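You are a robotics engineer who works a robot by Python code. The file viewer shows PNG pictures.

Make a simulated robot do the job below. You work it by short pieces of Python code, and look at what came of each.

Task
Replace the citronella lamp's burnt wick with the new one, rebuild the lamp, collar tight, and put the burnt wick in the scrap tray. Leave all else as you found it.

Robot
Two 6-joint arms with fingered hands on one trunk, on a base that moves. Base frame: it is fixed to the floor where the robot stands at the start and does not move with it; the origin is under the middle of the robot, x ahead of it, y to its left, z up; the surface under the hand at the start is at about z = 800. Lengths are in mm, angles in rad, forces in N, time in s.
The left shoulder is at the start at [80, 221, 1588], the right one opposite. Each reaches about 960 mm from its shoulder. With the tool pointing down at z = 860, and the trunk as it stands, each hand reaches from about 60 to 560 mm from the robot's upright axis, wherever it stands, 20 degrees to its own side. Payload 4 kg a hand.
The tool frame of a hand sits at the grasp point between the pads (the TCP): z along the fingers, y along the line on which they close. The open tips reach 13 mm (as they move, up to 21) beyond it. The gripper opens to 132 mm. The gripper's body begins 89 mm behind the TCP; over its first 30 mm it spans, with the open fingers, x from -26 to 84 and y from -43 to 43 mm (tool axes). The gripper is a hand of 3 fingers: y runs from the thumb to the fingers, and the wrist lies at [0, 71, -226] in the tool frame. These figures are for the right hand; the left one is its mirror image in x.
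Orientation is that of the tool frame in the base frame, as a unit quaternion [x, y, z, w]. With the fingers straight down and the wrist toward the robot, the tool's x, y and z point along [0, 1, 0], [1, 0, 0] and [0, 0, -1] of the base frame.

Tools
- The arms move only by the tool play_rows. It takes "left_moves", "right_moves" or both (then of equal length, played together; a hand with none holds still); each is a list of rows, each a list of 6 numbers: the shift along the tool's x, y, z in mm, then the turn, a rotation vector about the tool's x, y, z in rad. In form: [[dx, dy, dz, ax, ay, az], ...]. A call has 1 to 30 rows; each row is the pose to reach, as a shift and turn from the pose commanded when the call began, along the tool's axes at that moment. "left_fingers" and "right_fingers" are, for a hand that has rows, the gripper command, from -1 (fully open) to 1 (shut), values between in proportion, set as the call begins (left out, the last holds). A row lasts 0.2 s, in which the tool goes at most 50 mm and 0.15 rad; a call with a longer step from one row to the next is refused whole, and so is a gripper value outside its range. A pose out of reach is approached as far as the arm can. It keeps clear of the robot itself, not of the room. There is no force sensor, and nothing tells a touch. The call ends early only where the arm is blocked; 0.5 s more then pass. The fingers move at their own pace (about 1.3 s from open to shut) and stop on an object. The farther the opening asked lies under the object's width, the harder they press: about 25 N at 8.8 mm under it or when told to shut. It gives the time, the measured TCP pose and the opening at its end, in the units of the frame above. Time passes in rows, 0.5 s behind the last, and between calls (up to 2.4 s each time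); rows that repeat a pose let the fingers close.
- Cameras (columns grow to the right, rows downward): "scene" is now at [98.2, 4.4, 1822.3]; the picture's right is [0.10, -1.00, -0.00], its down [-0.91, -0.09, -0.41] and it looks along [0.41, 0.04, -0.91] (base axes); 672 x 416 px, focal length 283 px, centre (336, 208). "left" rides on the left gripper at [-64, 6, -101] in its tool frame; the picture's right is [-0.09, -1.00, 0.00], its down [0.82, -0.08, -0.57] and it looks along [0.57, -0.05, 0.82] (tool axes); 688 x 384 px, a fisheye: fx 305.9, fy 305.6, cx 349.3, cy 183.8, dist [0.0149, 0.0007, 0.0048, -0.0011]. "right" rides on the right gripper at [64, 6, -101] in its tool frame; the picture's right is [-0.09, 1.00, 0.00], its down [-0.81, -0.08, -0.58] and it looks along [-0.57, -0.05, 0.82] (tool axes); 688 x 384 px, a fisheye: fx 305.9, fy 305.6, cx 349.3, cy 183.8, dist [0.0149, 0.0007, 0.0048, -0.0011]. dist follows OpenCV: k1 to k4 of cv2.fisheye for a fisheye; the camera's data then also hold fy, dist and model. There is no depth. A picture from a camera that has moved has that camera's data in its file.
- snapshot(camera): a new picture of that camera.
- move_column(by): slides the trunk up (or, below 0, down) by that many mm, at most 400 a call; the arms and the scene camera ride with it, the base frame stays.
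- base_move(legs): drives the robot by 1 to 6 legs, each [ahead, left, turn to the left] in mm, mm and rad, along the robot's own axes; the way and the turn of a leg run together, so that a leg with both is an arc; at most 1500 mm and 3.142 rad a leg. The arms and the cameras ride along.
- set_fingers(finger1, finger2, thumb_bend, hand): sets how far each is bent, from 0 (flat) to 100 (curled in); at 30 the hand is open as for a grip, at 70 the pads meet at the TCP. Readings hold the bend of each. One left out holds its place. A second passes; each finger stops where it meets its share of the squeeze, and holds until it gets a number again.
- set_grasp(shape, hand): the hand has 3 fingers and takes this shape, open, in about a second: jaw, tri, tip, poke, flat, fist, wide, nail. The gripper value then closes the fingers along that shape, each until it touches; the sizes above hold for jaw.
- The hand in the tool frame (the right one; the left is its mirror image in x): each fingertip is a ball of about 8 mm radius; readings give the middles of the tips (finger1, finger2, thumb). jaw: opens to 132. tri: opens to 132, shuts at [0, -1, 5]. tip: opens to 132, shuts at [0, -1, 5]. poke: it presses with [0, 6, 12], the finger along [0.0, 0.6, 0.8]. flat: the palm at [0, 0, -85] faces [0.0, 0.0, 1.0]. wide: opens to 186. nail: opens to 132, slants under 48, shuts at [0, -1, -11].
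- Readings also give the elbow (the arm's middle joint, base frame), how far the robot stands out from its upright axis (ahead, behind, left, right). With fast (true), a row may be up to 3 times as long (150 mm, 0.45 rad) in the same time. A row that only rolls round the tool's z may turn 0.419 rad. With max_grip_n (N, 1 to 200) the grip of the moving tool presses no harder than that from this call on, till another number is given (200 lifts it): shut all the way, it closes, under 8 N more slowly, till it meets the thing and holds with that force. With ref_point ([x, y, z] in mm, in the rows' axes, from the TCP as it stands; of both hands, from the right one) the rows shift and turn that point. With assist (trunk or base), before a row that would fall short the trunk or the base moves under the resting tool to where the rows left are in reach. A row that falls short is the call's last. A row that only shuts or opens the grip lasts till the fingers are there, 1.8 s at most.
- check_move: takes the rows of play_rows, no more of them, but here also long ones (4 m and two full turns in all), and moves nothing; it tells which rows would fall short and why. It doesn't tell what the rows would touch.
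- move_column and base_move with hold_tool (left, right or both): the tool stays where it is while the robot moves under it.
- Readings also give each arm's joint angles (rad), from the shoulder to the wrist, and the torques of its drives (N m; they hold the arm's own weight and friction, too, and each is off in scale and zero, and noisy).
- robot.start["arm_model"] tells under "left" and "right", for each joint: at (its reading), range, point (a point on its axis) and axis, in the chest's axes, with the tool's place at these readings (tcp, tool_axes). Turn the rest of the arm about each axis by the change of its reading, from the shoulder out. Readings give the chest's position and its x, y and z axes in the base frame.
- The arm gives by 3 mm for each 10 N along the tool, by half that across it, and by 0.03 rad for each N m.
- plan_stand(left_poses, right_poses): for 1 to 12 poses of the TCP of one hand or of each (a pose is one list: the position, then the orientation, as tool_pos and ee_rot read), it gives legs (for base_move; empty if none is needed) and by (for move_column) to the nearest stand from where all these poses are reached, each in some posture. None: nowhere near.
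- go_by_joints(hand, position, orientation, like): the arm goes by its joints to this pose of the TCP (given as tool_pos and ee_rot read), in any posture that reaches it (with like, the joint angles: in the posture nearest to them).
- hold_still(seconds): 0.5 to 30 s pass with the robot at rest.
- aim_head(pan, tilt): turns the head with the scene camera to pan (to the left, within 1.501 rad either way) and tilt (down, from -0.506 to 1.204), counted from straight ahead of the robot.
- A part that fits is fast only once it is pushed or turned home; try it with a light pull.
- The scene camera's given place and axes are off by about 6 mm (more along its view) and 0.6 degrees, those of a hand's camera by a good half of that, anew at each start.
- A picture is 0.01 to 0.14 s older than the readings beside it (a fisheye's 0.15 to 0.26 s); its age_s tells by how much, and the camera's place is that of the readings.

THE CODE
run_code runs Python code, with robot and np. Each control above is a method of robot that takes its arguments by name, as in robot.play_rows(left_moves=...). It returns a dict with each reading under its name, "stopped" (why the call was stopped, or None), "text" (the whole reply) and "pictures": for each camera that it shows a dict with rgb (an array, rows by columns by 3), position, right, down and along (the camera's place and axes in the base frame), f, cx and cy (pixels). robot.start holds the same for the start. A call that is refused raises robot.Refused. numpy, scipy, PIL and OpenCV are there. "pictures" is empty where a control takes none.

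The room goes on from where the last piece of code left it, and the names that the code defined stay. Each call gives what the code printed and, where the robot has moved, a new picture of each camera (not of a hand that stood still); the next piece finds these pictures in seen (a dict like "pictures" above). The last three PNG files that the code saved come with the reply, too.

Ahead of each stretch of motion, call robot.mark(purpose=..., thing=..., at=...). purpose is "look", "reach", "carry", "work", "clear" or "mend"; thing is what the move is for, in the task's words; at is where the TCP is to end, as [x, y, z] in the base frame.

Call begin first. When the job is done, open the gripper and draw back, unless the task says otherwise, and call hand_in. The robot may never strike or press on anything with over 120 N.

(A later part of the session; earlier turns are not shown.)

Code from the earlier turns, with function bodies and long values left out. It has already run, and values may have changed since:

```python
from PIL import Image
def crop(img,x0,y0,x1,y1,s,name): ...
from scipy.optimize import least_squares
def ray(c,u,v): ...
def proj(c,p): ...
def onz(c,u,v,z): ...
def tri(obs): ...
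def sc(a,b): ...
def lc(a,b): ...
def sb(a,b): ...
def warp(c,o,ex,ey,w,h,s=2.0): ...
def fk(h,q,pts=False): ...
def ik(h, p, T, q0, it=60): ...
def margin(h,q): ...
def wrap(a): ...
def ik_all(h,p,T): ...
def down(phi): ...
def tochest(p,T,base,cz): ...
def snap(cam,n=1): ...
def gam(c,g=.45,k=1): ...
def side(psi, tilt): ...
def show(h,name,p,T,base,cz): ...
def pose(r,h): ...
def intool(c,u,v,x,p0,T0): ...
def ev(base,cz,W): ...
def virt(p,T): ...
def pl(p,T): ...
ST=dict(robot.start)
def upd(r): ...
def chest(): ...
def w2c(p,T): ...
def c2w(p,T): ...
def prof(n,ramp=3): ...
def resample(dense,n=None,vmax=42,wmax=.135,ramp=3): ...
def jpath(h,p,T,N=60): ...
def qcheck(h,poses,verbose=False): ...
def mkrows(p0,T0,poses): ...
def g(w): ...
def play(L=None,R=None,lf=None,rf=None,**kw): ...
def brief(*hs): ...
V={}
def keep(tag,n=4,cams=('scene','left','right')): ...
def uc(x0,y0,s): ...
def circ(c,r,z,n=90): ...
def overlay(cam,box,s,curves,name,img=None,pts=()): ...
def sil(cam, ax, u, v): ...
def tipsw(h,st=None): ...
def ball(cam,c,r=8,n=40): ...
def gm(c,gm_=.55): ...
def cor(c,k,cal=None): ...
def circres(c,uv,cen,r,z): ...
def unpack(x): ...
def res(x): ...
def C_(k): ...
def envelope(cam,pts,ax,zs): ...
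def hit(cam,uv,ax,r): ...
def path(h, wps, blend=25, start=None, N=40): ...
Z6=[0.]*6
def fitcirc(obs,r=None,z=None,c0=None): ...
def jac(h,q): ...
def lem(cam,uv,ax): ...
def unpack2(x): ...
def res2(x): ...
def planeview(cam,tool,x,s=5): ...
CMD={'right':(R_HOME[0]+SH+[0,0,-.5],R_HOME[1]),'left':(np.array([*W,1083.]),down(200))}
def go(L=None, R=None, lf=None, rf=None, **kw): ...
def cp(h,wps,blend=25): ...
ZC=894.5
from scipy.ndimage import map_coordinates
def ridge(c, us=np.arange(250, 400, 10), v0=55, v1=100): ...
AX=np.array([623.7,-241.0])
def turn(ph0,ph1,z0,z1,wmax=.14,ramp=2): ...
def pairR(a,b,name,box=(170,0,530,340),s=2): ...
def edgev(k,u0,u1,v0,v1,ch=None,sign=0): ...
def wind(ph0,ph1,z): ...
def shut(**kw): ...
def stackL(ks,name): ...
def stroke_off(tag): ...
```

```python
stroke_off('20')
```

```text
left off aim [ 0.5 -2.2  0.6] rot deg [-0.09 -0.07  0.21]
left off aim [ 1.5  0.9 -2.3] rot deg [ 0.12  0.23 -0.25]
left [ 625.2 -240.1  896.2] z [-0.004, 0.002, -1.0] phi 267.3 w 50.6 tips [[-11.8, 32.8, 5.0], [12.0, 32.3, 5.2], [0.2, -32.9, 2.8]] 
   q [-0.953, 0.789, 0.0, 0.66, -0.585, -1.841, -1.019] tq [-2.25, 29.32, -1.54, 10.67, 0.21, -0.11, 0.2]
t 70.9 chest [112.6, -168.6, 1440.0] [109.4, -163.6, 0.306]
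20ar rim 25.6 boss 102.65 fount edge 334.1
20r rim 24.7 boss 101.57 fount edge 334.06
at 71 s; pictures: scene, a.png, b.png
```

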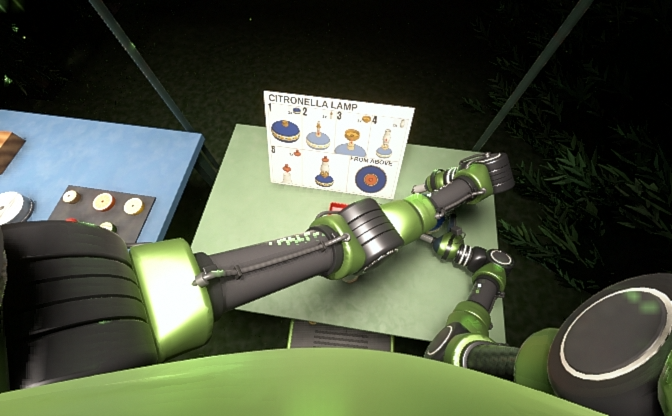

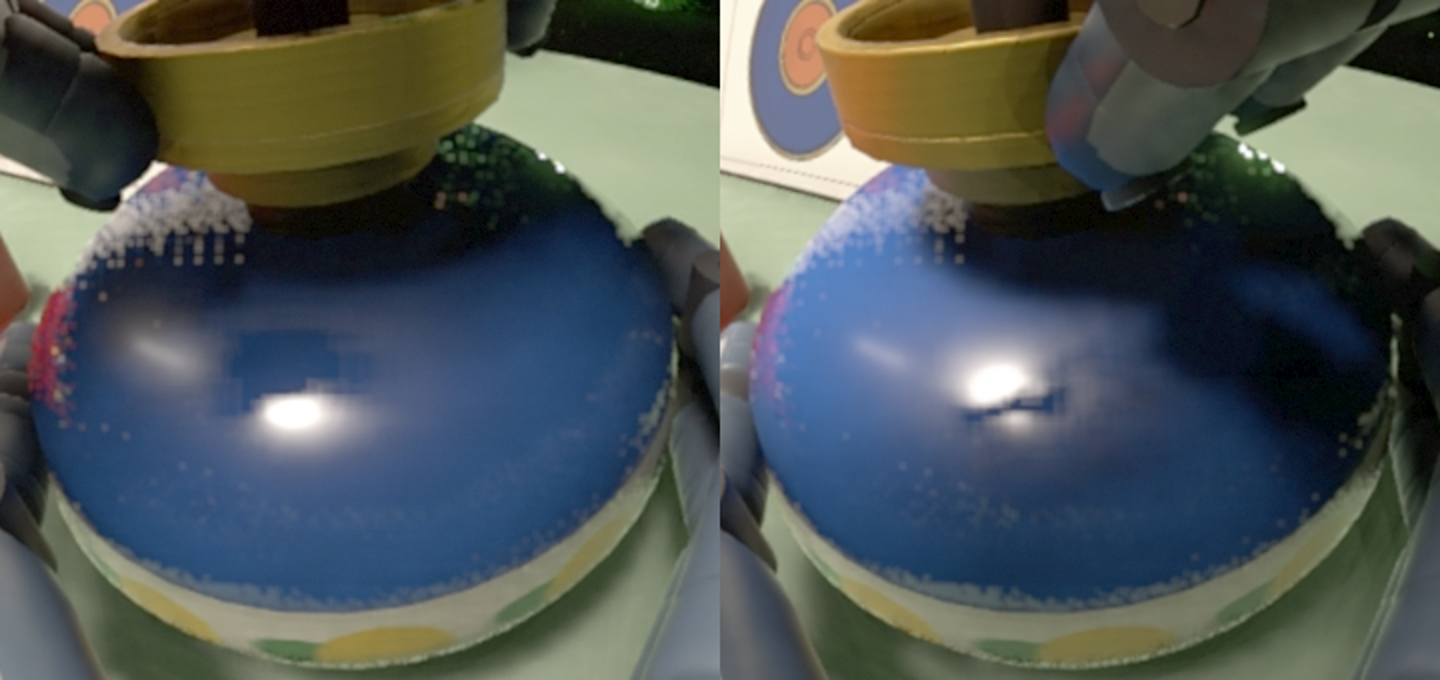

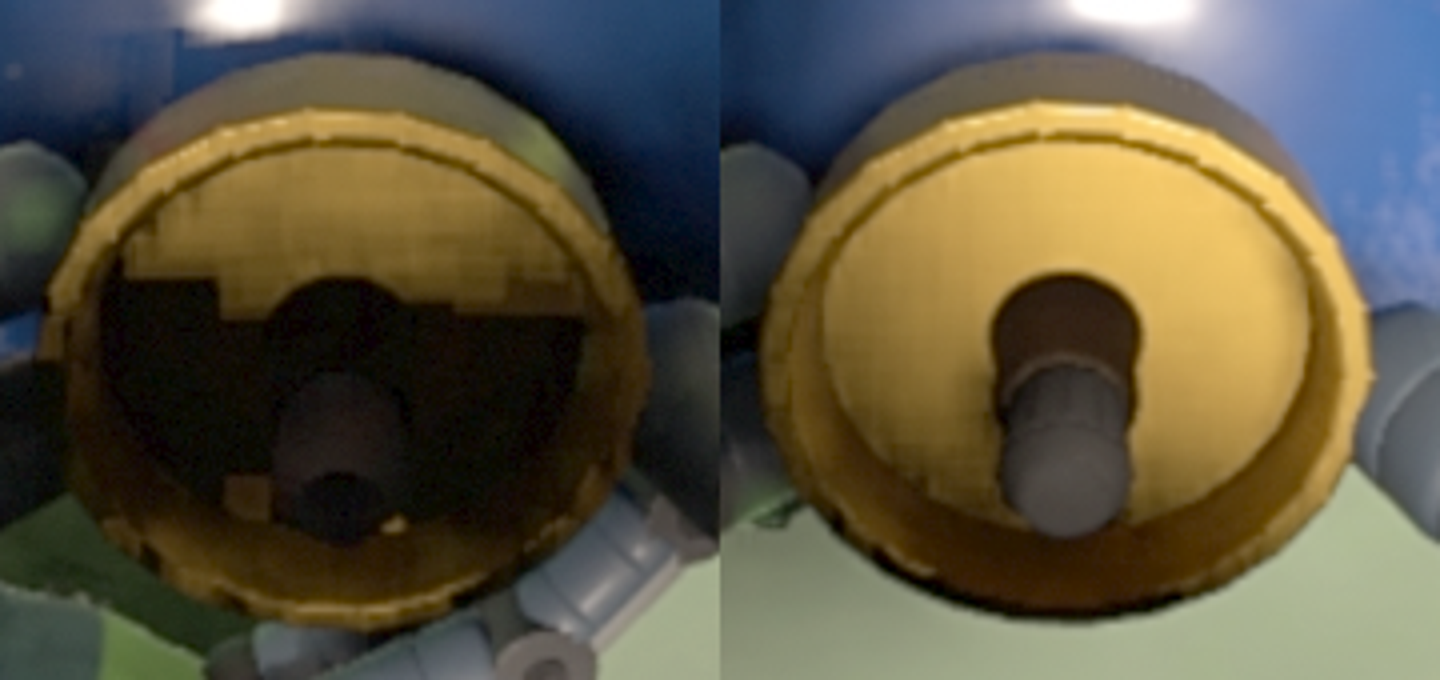

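```python
ZC=895.3
stroke_off('21')
```

```text
left off aim [ 0.5 -2.   1. ] rot deg [ 0.07 -0.09 -0.11]
left off aim [ 1.1  0.3 -1.4] rot deg [ 0.23 -0.12 -0.25]
left [ 624.8 -240.7  897.9] z [0.002, 0.004, -1.0] phi 267.3 w 50.0 tips [[-12.5, 32.9, 5.4], [11.9, 31.5, 5.2], [-0.4, -34.4, 3.3]] 
   q [-0.953, 0.787, 0.0, 0.665, -0.586, -1.845, -1.016] tq [-2.56, 28.0, -1.48, 9.79, 0.25, -0.52, 0.09]
t 78.9 chest [111.8, -168.6, 1439.8] [109.4, -163.6, 0.306]
21ar rim 23.73 boss 101.25 fount edge 333.8
21r rim 23.26 boss 100.34 fount edge 333.83
at 79 s; pictures: scene, a.png, b.png
```

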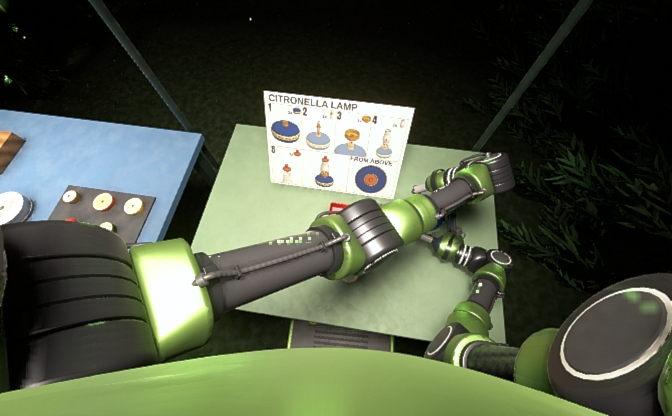

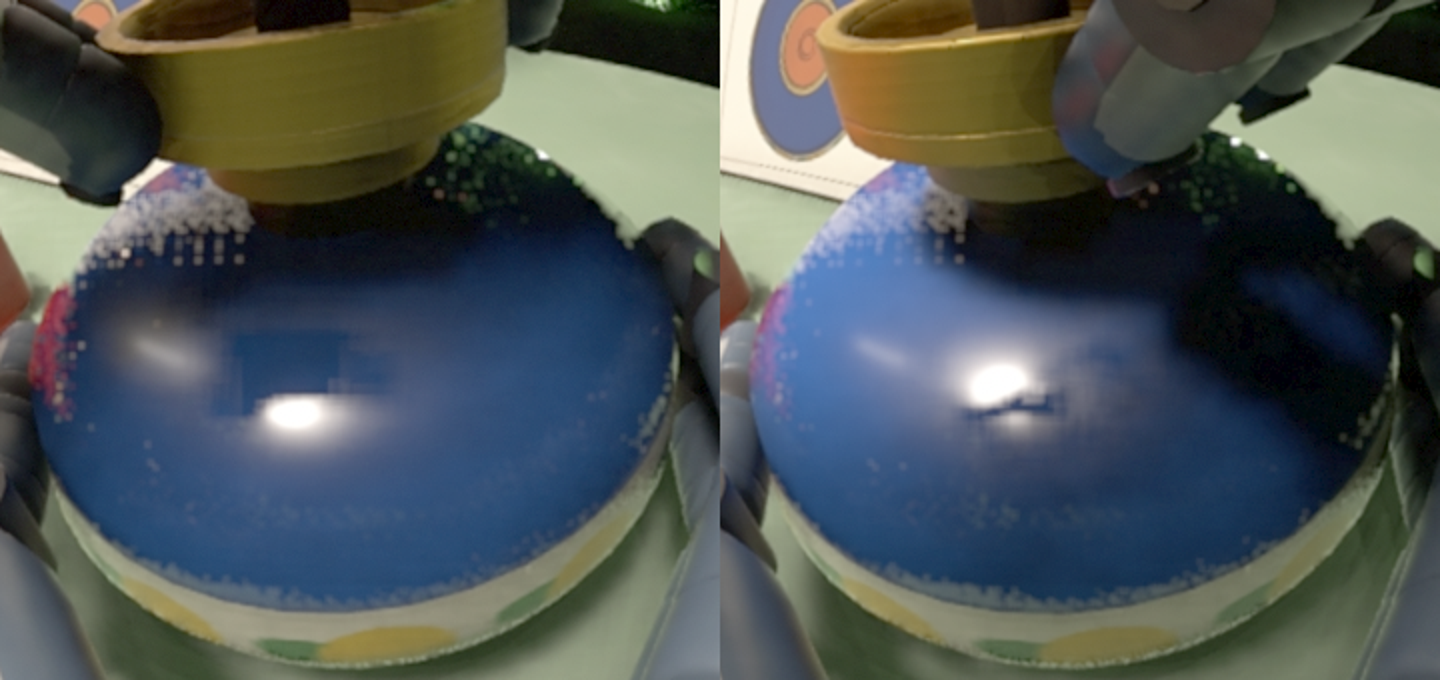

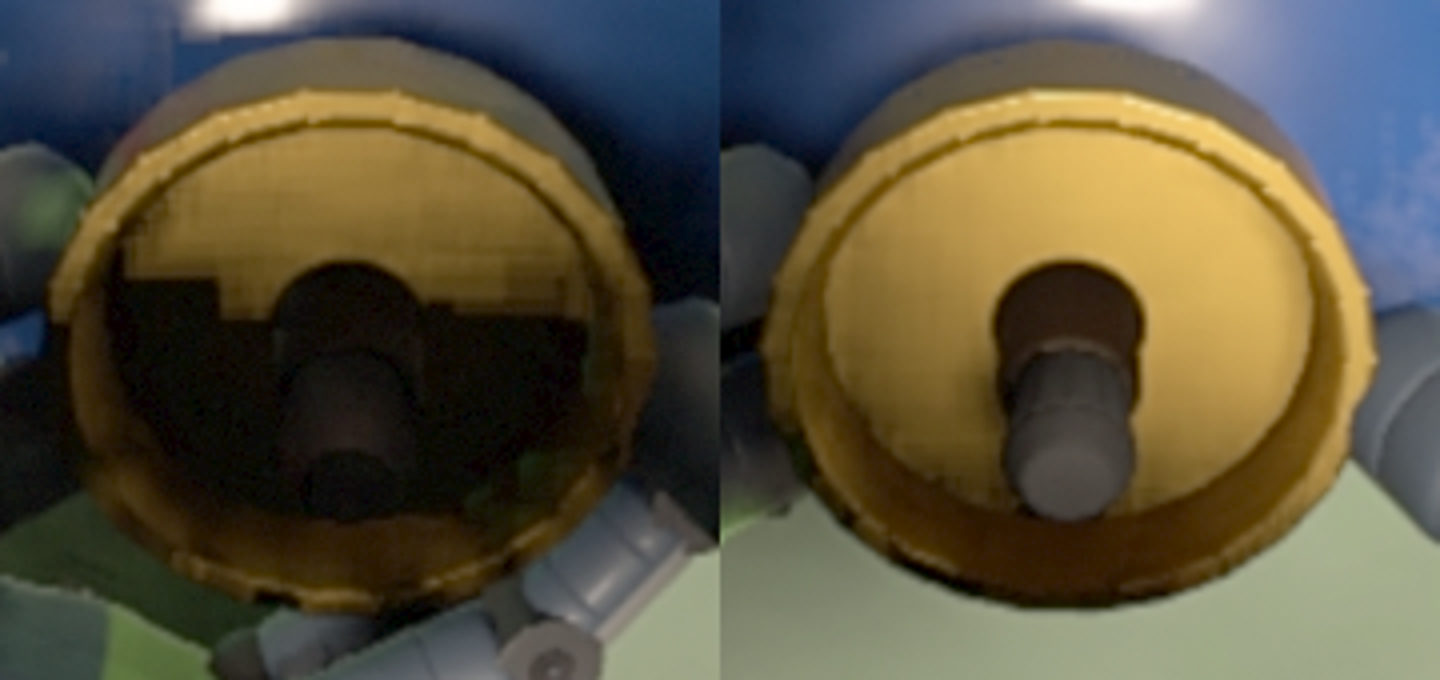

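```python
stroke_off('22')
```

```text
left off aim [-0.7 -1.1  0.9] rot deg [0.19 0.13 0.05]
left off aim [ 0.7  1.7 -2.3] rot deg [ 0.57 -0.13 -0.25]
left [ 624.4 -239.3  897. ] z [0.002, 0.01, -1.0] phi 267.3 w 49.6 tips [[-11.9, 34.2, 4.7], [11.9, 31.5, 4.5], [-0.6, -32.9, 3.5]] 
   q [-0.955, 0.791, 0.0, 0.654, -0.59, -1.84, -1.011] tq [-2.37, 29.67, -1.21, 10.34, 0.01, -0.14, 0.21]
t 87.5 chest [112.1, -168.4, 1438.8] [109.3, -163.6, 0.306]
22ar rim 22.29 boss 99.81 fount edge 333.27
22r rim 21.61 boss 98.94 fount edge 333.29
at 87 s; pictures: scene, a.png, b.png
```

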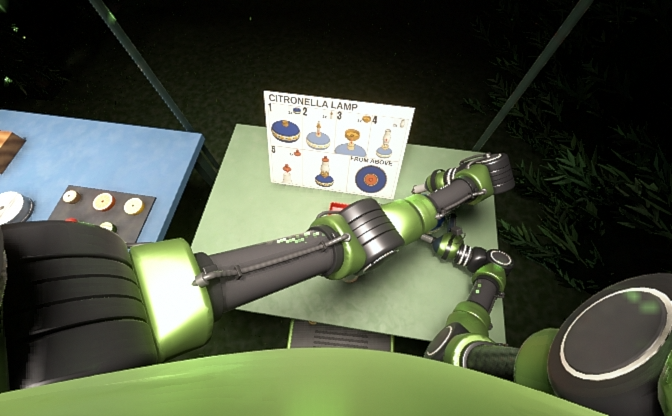

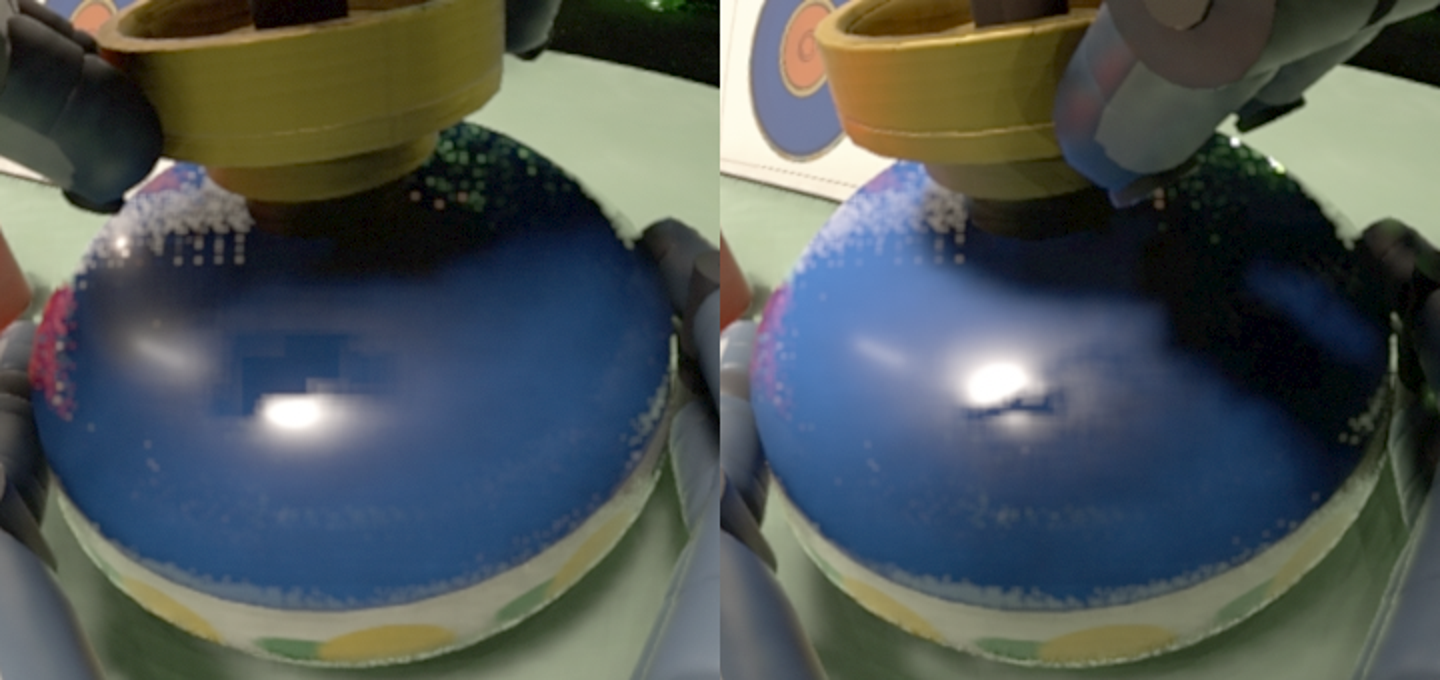

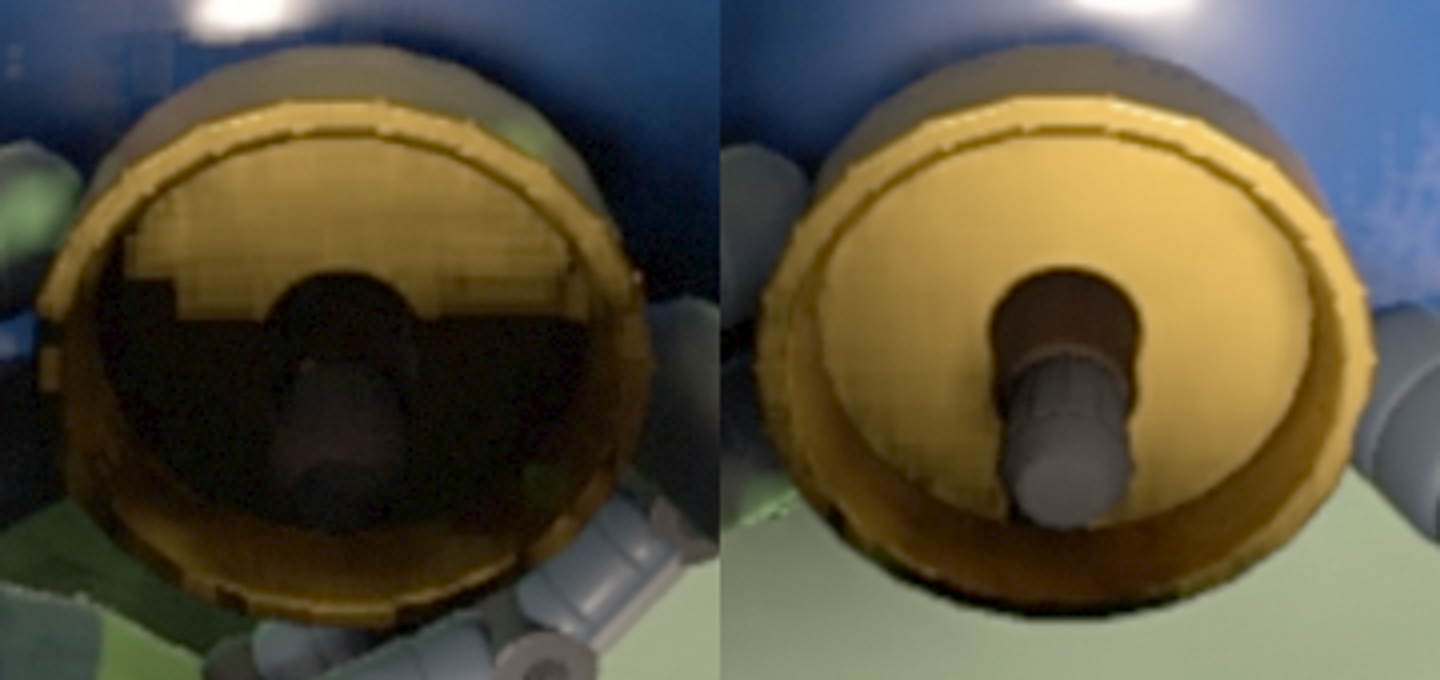

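```python
ZC=896
def stroke_off(tag):
    wind(np.degrees(np.arctan2(CMD['left'][1][1,1],CMD['left'][1][0,1]))%360,160,ZC)
    shut();keep(tag+'a',2,('left','right'))
    r=go(turn(160,267.5,ZC+.5,ZC+4));brief('left')
    keep(tag,3,('left','right'))
    for k in(tag+'ar',tag+'r'):
        print(k,'rim',edgev(k,275,290,1,38,sign=-1),'boss',edgev(k,318,330,88,114,sign=-1),'fount edge',edgev(k,340,360,320,340))
    pairR(tag+'ar',tag+'r','a.png',(210,0,450,140),3)
stroke_off('23')
```

```text
left off aim [ 0.1 -3.2  1. ] rot deg [ 0.19  0.13 -0.04]
left off aim [ 0.8  1.  -2. ] rot deg [ 0.45 -0.24  0.09]
left [ 624.5 -240.   898. ] z [0.004, 0.008, -1.0] phi 267.6 w 49.3 tips [[-11.7, 33.2, 4.7], [13.0, 31.2, 4.5], [0.4, -33.8, 4.9]] 
   q [-0.955, 0.792, 0.0, 0.658, -0.588, -1.845, -1.009] tq [-4.09, 27.77, -0.84, 10.35, 0.73, -0.37, 0.05]
t 95.5 chest [111.8, -168.7, 1440.6] [109.4, -163.6, 0.306]
23ar rim 20.43 boss 98.61 fount edge 332.58
23r rim 19.92 boss 97.38 fount edge 332.45
at 95 s; pictures: scene, a.png
```

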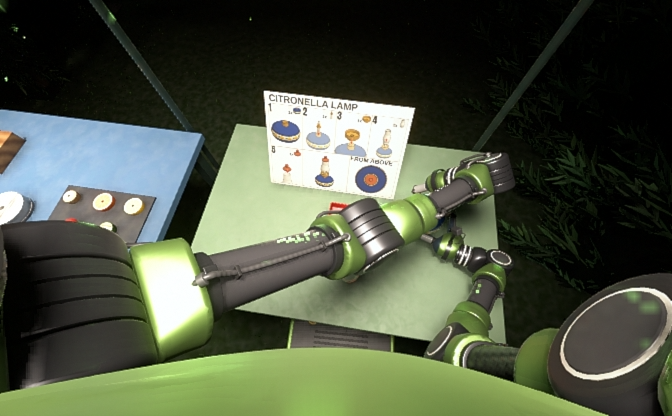

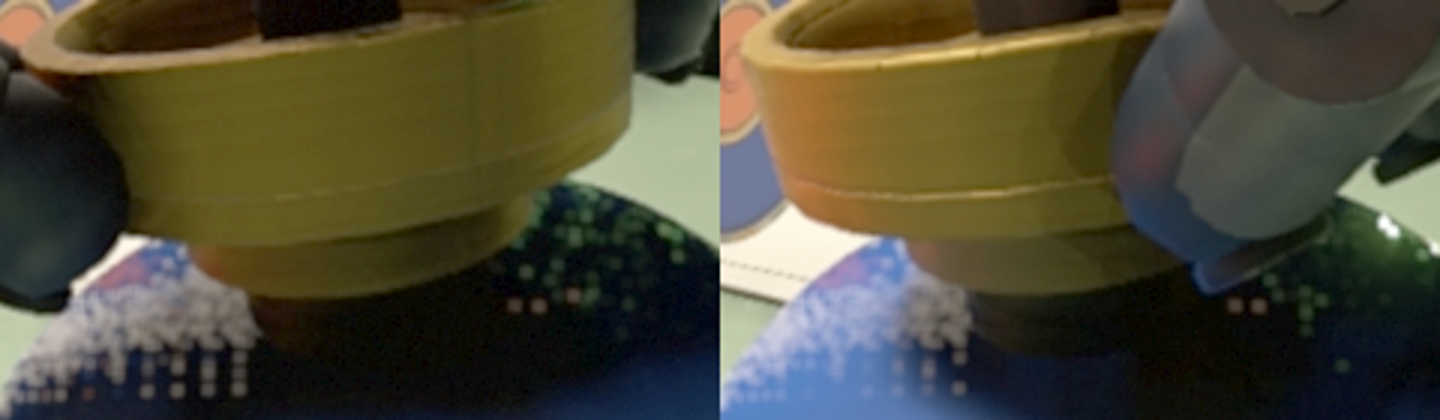

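```python
AX=AX+[.2,.8];ZC=896.3
def stroke_off(tag):
    wind(np.degrees(np.arctan2(CMD['left'][1][1,1],CMD['left'][1][0,1]))%360,160,ZC);keep(tag+'o',2,('left',))
    shut();keep(tag+'a',2,('left','right'))
    r=go(turn(160,267.5,ZC+.5,ZC+4));brief('left')
    keep(tag,3,('left','right'))
    for k in(tag+'ar',tag+'r'):
        print(k,'rim',edgev(k,275,290,1,38,sign=-1),'boss',edgev(k,318,330,86,114,sign=-1),'fount edge',edgev(k,340,360,320,340))
    pairR(tag+'ar',tag+'r','a.png',(210,0,450,140),3)
    p,T=V[tag+'ol']['tool'];overlay(C_(tag+'ol'),(240,70,460,250),4,[circ(p,29.6,p[2]+.8)],'b.png',gm(V[tag+'ol'],.5))
stroke_off('24')
```

```text
left off aim [ 1.8 -1.7  0.4] rot deg [ 0.23 -0.12 -0.2 ]
left off aim [ 1.8  0.9 -2.1] rot deg [ 0.11 -0.35 -0.14]
left [ 625.7 -239.3  898.2] z [0.006, 0.002, -1.0] phi 267.4 w 50.2 tips [[-11.6, 34.4, 5.0], [12.0, 31.7, 5.1], [-0.5, -32.7, 2.9]] 
   q [-0.951, 0.78, 0.0, 0.681, -0.588, -1.847, -1.016] tq [-1.43, 27.96, -0.9, 10.15, 0.17, -0.43, 0.2]
t 103.6 chest [113.0, -168.6, 1440.4] [109.4, -163.6, 0.306]
24ar rim 18.51 boss 97.28 fount edge 331.81
24r rim 17.68 boss 95.6 fount edge 331.53
at 104 s; pictures: scene, a.png, b.png
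```

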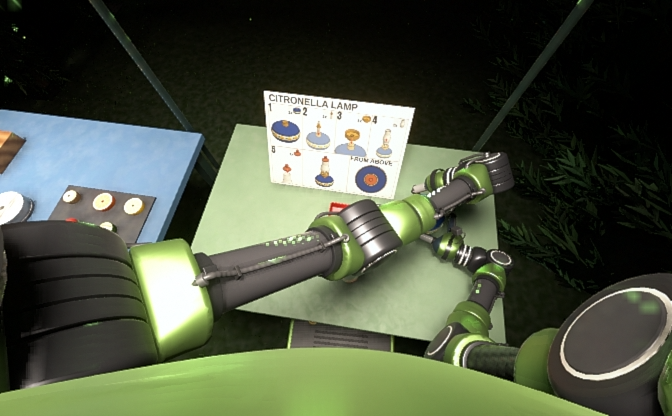

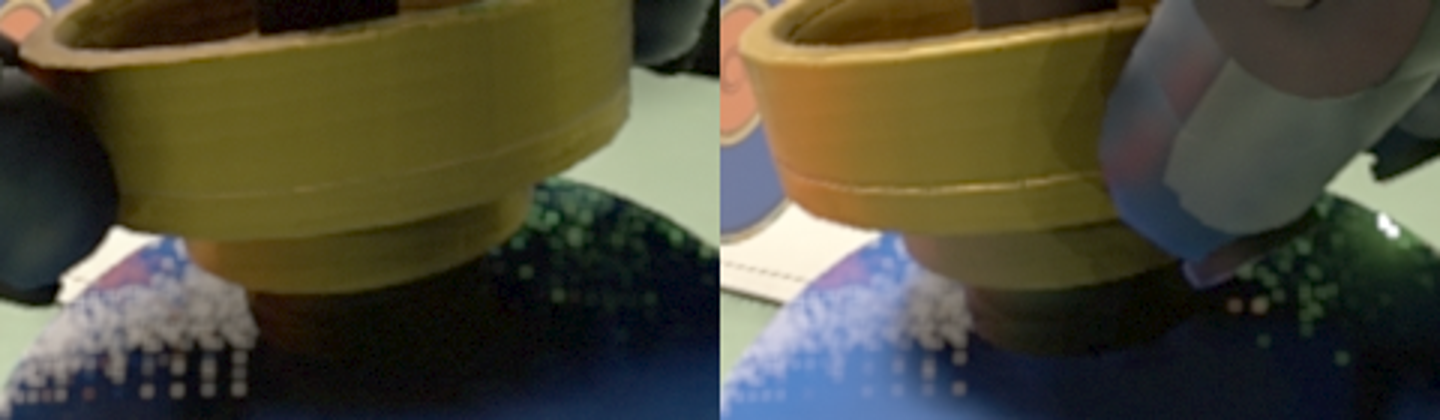

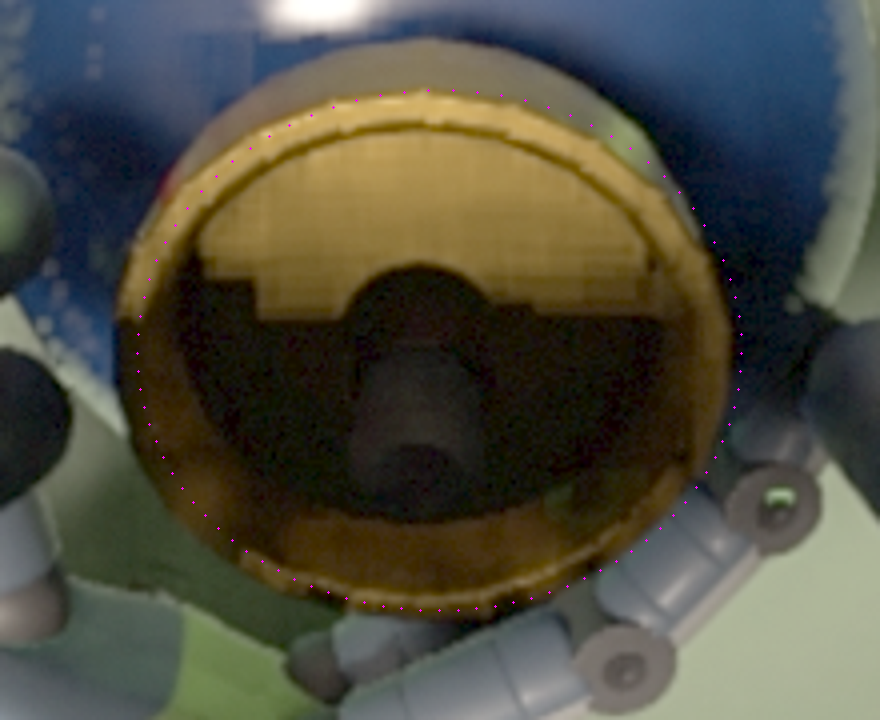

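```python
AX=AX+[-.6,.3];ZC=896.6
stroke_off('25')
```

```text
left off aim [ 1.3 -1.2  0.7] rot deg [-0.19 -0.13 -0.2 ]
left off aim [ 1.4  0.4 -2.4] rot deg [ 0.22 -0.23 -0.02]
left [ 624.7 -239.5  898.2] z [0.004, 0.004, -1.0] phi 267.5 w 50.8 tips [[-11.9, 33.1, 4.8], [11.9, 33.0, 4.7], [-0.2, -33.6, 2.5]] 
   q [-0.953, 0.784, 0.0, 0.672, -0.59, -1.85, -1.014] tq [-2.46, 27.58, -0.99, 9.65, 0.45, -0.97, -0.13]
t 111.6 chest [111.0, -168.5, 1438.5] [109.4, -163.6, 0.306]
25ar rim 16.65 boss 95.55 fount edge 331.41
25r rim 15.79 boss 94.28 fount edge 331.46
at 112 s; pictures: scene, a.png, b.png
```

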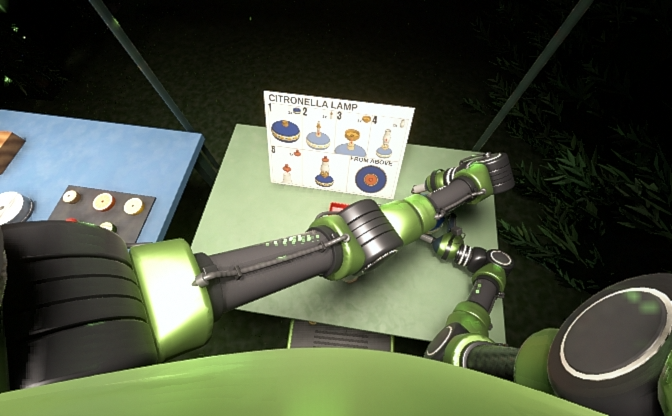

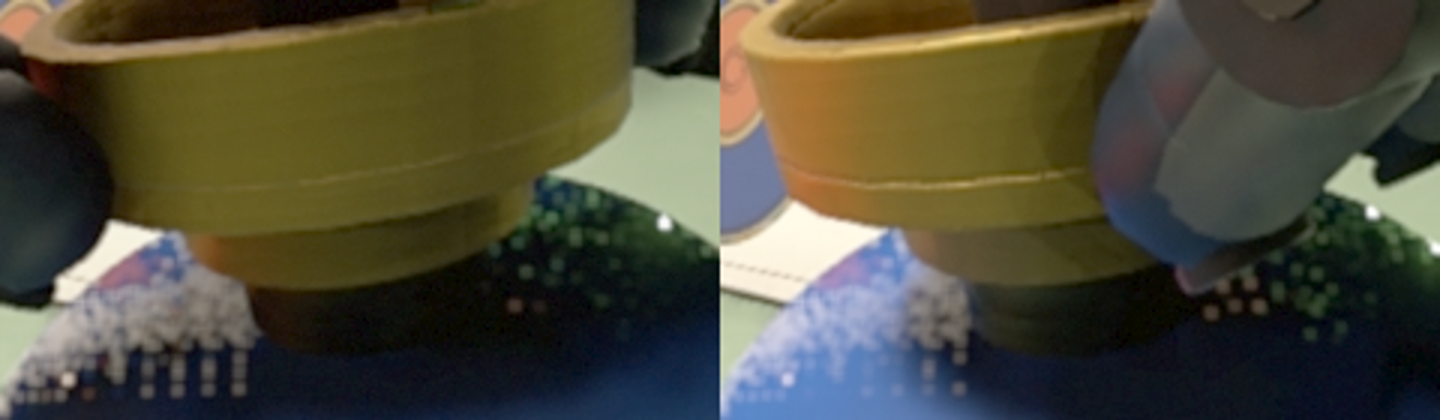

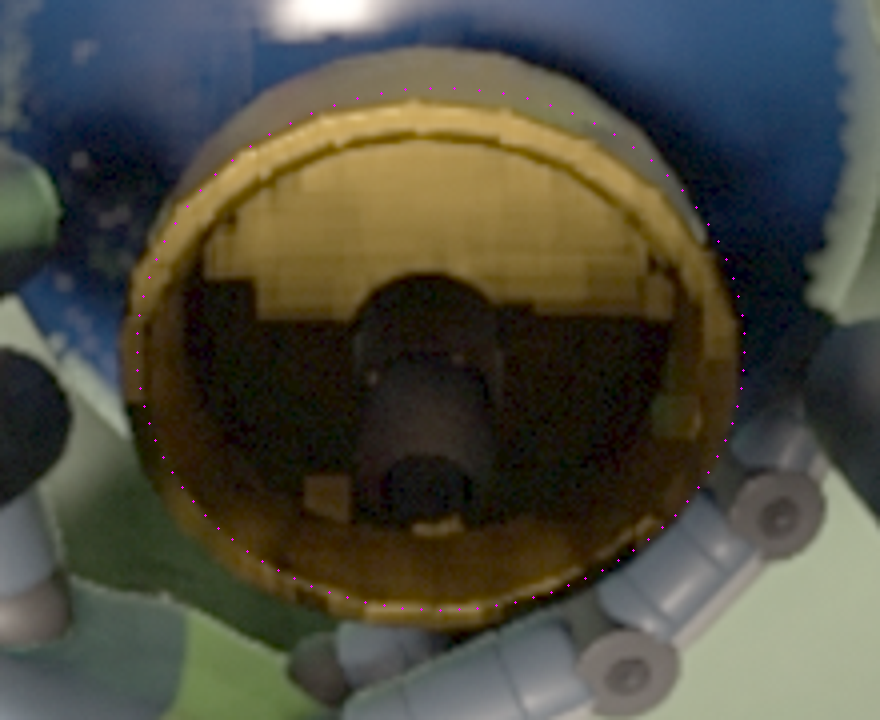

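```python
ZC=897.2
stroke_off('26')
```

```text
left off aim [ 1.6 -1.8  0.5] rot deg [ 0.16 -0.03 -0.11]
left off aim [ 1.8  1.  -2.5] rot deg [ 0.12  0.23 -0.14]
left [ 625.1 -238.9  898.7] z [-0.004, 0.002, -1.0] phi 267.4 w 49.9 tips [[-12.3, 32.5, 5.4], [11.9, 33.3, 4.8], [0.2, -33.4, 3.8]] 
   q [-0.951, 0.789, 0.0, 0.667, -0.586, -1.85, -1.021] tq [-3.01, 28.38, -1.28, 9.81, 0.34, -0.19, 0.17]
t 119.7 chest [111.6, -167.5, 1440.8] [109.4, -163.6, 0.306]
26ar rim 15.03 boss 94.08 fount edge 331.35
26r rim 14.1 boss 92.6 fount edge 331.31
at 120 s; pictures: scene, a.png, b.png
```

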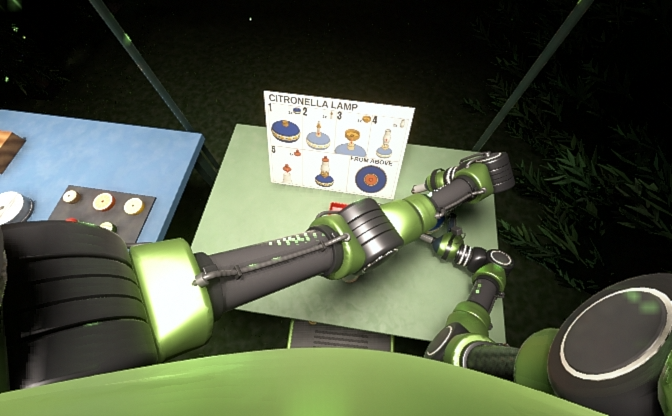

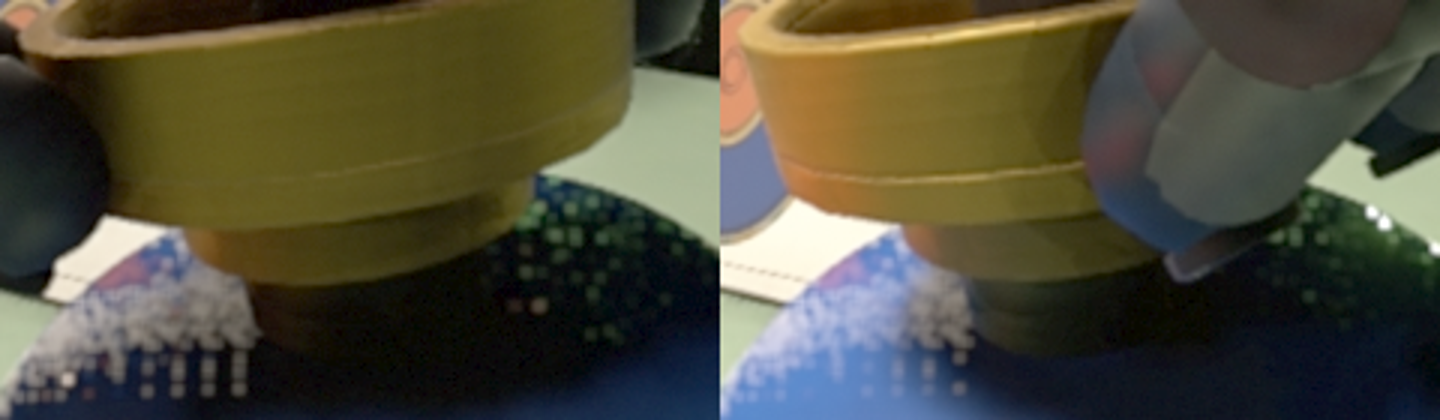

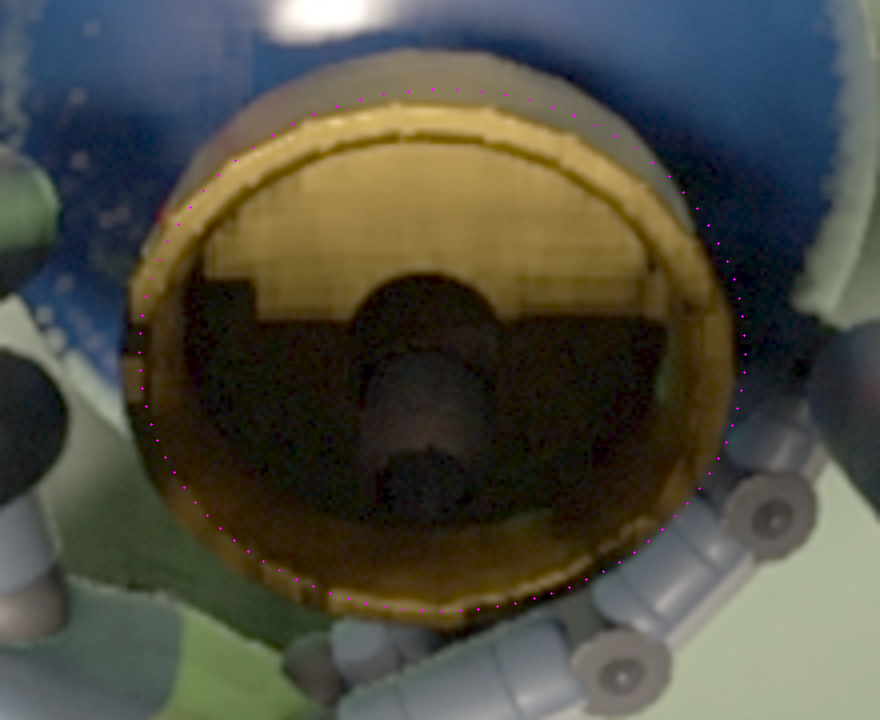

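```python
for phi in (156,158,270,275,278,282): show('left','collar %d'%phi,[*AX,900],down(phi),tuple(ST['robot x, y, heading']),1440)
PA,PB=157.5,276
print(robot.check_move(left_moves=mkrows(*CMD['left'],[(np.array([*AX,898]),down(a)) for a in (220,180,PA,200,240,PB)]))['text'])
```

```text
collar 156 [-0.88  0.4   1.33 -0.11 -1.04 -2.97] m 0.04 elbow [ 195.   84. 1109.]
collar 158 [-0.88  0.4   1.33 -0.14 -1.04 -2.92] m 0.08 elbow [ 194.   83. 1110.]
collar 270 [-0.95  0.83  0.59 -0.56 -1.84 -0.96] m 0.16 elbow [ 254.  -24. 1214.]
collar 275 [-0.95  0.86  0.52 -0.52 -1.86 -0.87] m 0.15 elbow [ 260.  -29. 1225.]
collar 278 [-0.94  0.88  0.48 -0.5  -1.86 -0.81] m 0.15 elbow [ 264.  -32. 1233.]
collar 282 [-0.94  0.92  0.41 -0.46 -1.86 -0.74] m 0.15 elbow [ 269.  -37. 1244.]
every row is in reach
left fingertips at the last pose, as now bent (base frame): [[616.0, -276.0, 894.0], [640.0, -273.0, 894.0], [621.0, -209.0, 895.0]]
at 120 s; pictures: scene
```

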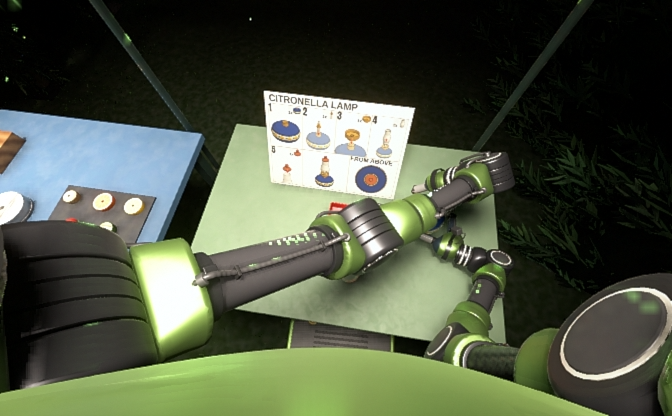

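```python
TOT=1072.5;ZC=897.6;PA,PB=158,276
def curphi(): return np.degrees(np.arctan2(CMD['left'][1][1,1],CMD['left'][1][0,1]))%360
def stroke_off(tag):
    global TOT
    wind(curphi(),PA,ZC);keep(tag+'o',2,('left',))
    shut();keep(tag+'a',2,('left','right'))
    r=go(turn(PA,PB,ZC+.5,ZC+4.3,wmax=.17));brief('left');TOT+=PB-PA
    keep(tag,3,('left','right'))
    for k in(tag+'ar',tag+'r'):
        print(k,'rim',edgev(k,275,290,1,38,sign=-1),'boss',edgev(k,318,330,80,114,sign=-1),'fount edge',edgev(k,340,360,320,340))
    pairR(tag+'ar',tag+'r','a.png',(210,0,450,140),3);print('total',TOT)
stroke_off('27')
```

```text
left off aim [ 1.5 -3.7  0.9] rot deg [ 0.13 -0.19 -0.17]
left off aim [ 0.7 -1.2 -0.1] rot deg [ 0.13 -0.22 -0.27]
left [ 624.  -241.1  901.8] z [0.004, 0.002, -1.0] phi 275.7 w 49.2 tips [[-11.7, 32.8, 4.3], [12.5, 33.0, 5.2], [-0.1, -32.0, 2.6]] 
   q [-0.942, 0.831, 0.0, 0.597, -0.527, -1.892, -0.88] tq [-0.81, 23.9, -1.24, 7.25, 0.11, -0.59, 0.01]
t 127.8 chest [110.1, -167.8, 1440.6] [109.4, -163.6, 0.306]
27ar rim 12.85 boss 92.48 fount edge 331.33
27r rim 31.64 boss 110.19 fount edge 331.27
total 1190.5
at 128 s; pictures: scene, left, a.png
```

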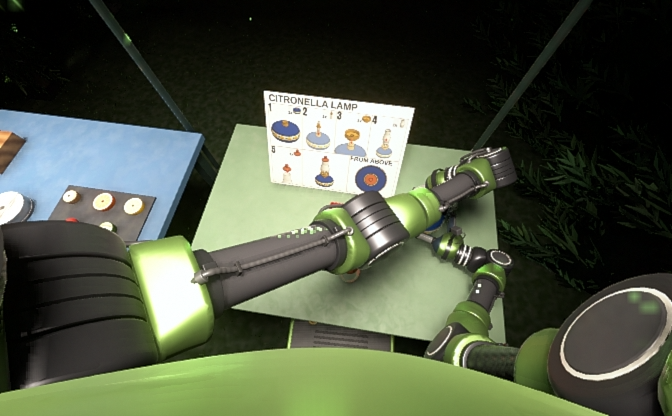

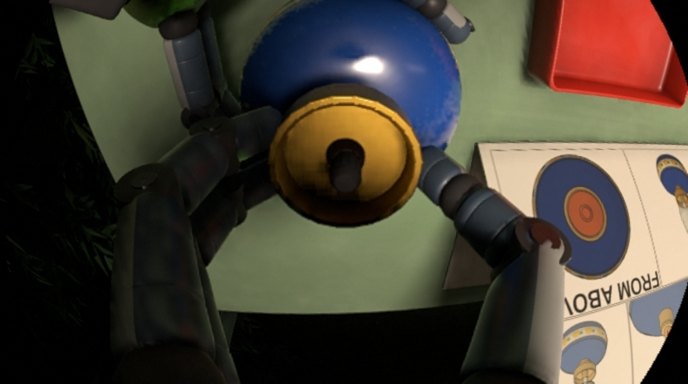

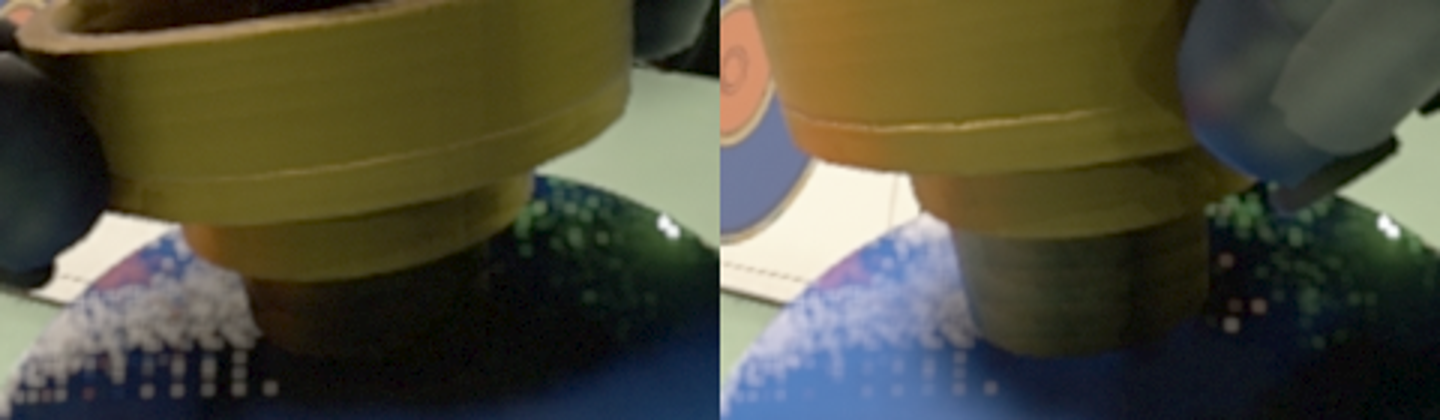

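```python
def radial_fit(cam,cen,r,z,angs,width=2.0,feat=None,sign=-1,fixr=True,iters=3):
    # refine a level circle by the strongest outward step of feat along its radii
    F=feat if feat is not None else np.log(cam['f32'][...,0]+6)-np.log(cam['f32'][...,2]+6)
    x=np.array([cen[0],cen[1],z,r],float)
    for it in range(iters):
        obs=[]
        for a in np.radians(angs):
            rr=x[3]+np.linspace(-width,width,41);uv=proj(cam,np.c_[x[0]+rr*np.cos(a),x[1]+rr*np.sin(a),np.full(41,x[2])])
            v=map_coordinates(F,[uv[:,1],uv[:,0]],order=3,mode='nearest');d=sign*np.gradient(v);i=np.argmax(d)
            if 1<i<39: obs.append((cam,uv[i]))
        def f(y): return [np.linalg.norm(onz(cam,*uv,y[2] if fixr else z)[:2]-y[:2])-(r if fixr else y[2]) for _,uv in obs]
        s=least_squares(f,[x[0],x[1],x[2] if fixr else x[3]],loss='soft_l1',f_scale=.2)
        x=np.array([s.x[0],s.x[1],s.x[2],r]) if fixr else np.array([s.x[0],s.x[1],z,s.x[2]])
    return x,round(float(np.median(np.abs(s.fun))),2),len(obs)
c=C_('27l');p,T=V['27l']['tool']
x,e,n=radial_fit(c,p,29.6,p[2]+1,np.arange(0,360,8),3,feat=np.log(c['f32'][...,0]+6));print(T.T@(x[:3]-p),e,n)
overlay(c,(240,70,460,250),4,[circ(x,29.6,x[2])],'a.png',gm(V['27l'],.5))
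crop(gm(V['27r'],.45),230,0,430,140,6,'b.png')
CO_SPOT=np.array([447,-238.])
for z in (902,920,950): 
    for phi in (276,265,255): show('left','%d %d'%(z,phi),[*AX,z],down(phi),tuple(ST['robot x, y, heading']),1440)
```

```text
[ 1.34  1.33 -1.02] 0.44 44
902 276 [-0.95  0.86  0.52 -0.51 -1.87 -0.86] m 0.14 elbow [ 260.  -29. 1226.]
902 265 [-0.96  0.79  0.67 -0.59 -1.83 -1.05] m 0.18 elbow [ 248.  -18. 1204.]
902 255 [-0.97  0.73  0.77 -0.65 -1.77 -1.22] m 0.23 elbow [ 237.   -8. 1187.]
920 276 [-0.95  0.83  0.64 -0.53 -1.94 -0.9 ] m 0.07 elbow [ 256.  -24. 1216.]
920 265 [-0.96  0.77  0.75 -0.61 -1.89 -1.09] m 0.12 elbow [ 245.  -14. 1199.]
920 255 [-0.97  0.72  0.85 -0.66 -1.82 -1.26] m 0.18 elbow [ 236.   -5. 1184.]
950 276 [-0.95  0.81  0.78 -0.55 -2.03 -0.96] m -0.03 elbow [ 253.  -19. 1209.]
950 265 [-0.96  0.76  0.87 -0.63 -1.97 -1.15] m 0.04 elbow [ 243.  -11. 1194.]
950 255 [-0.97  0.71  0.95 -0.67 -1.9  -1.32] m 0.11 elbow [ 234.   -4. 1182.]
at 128 s; pictures: a.png, b.png
```

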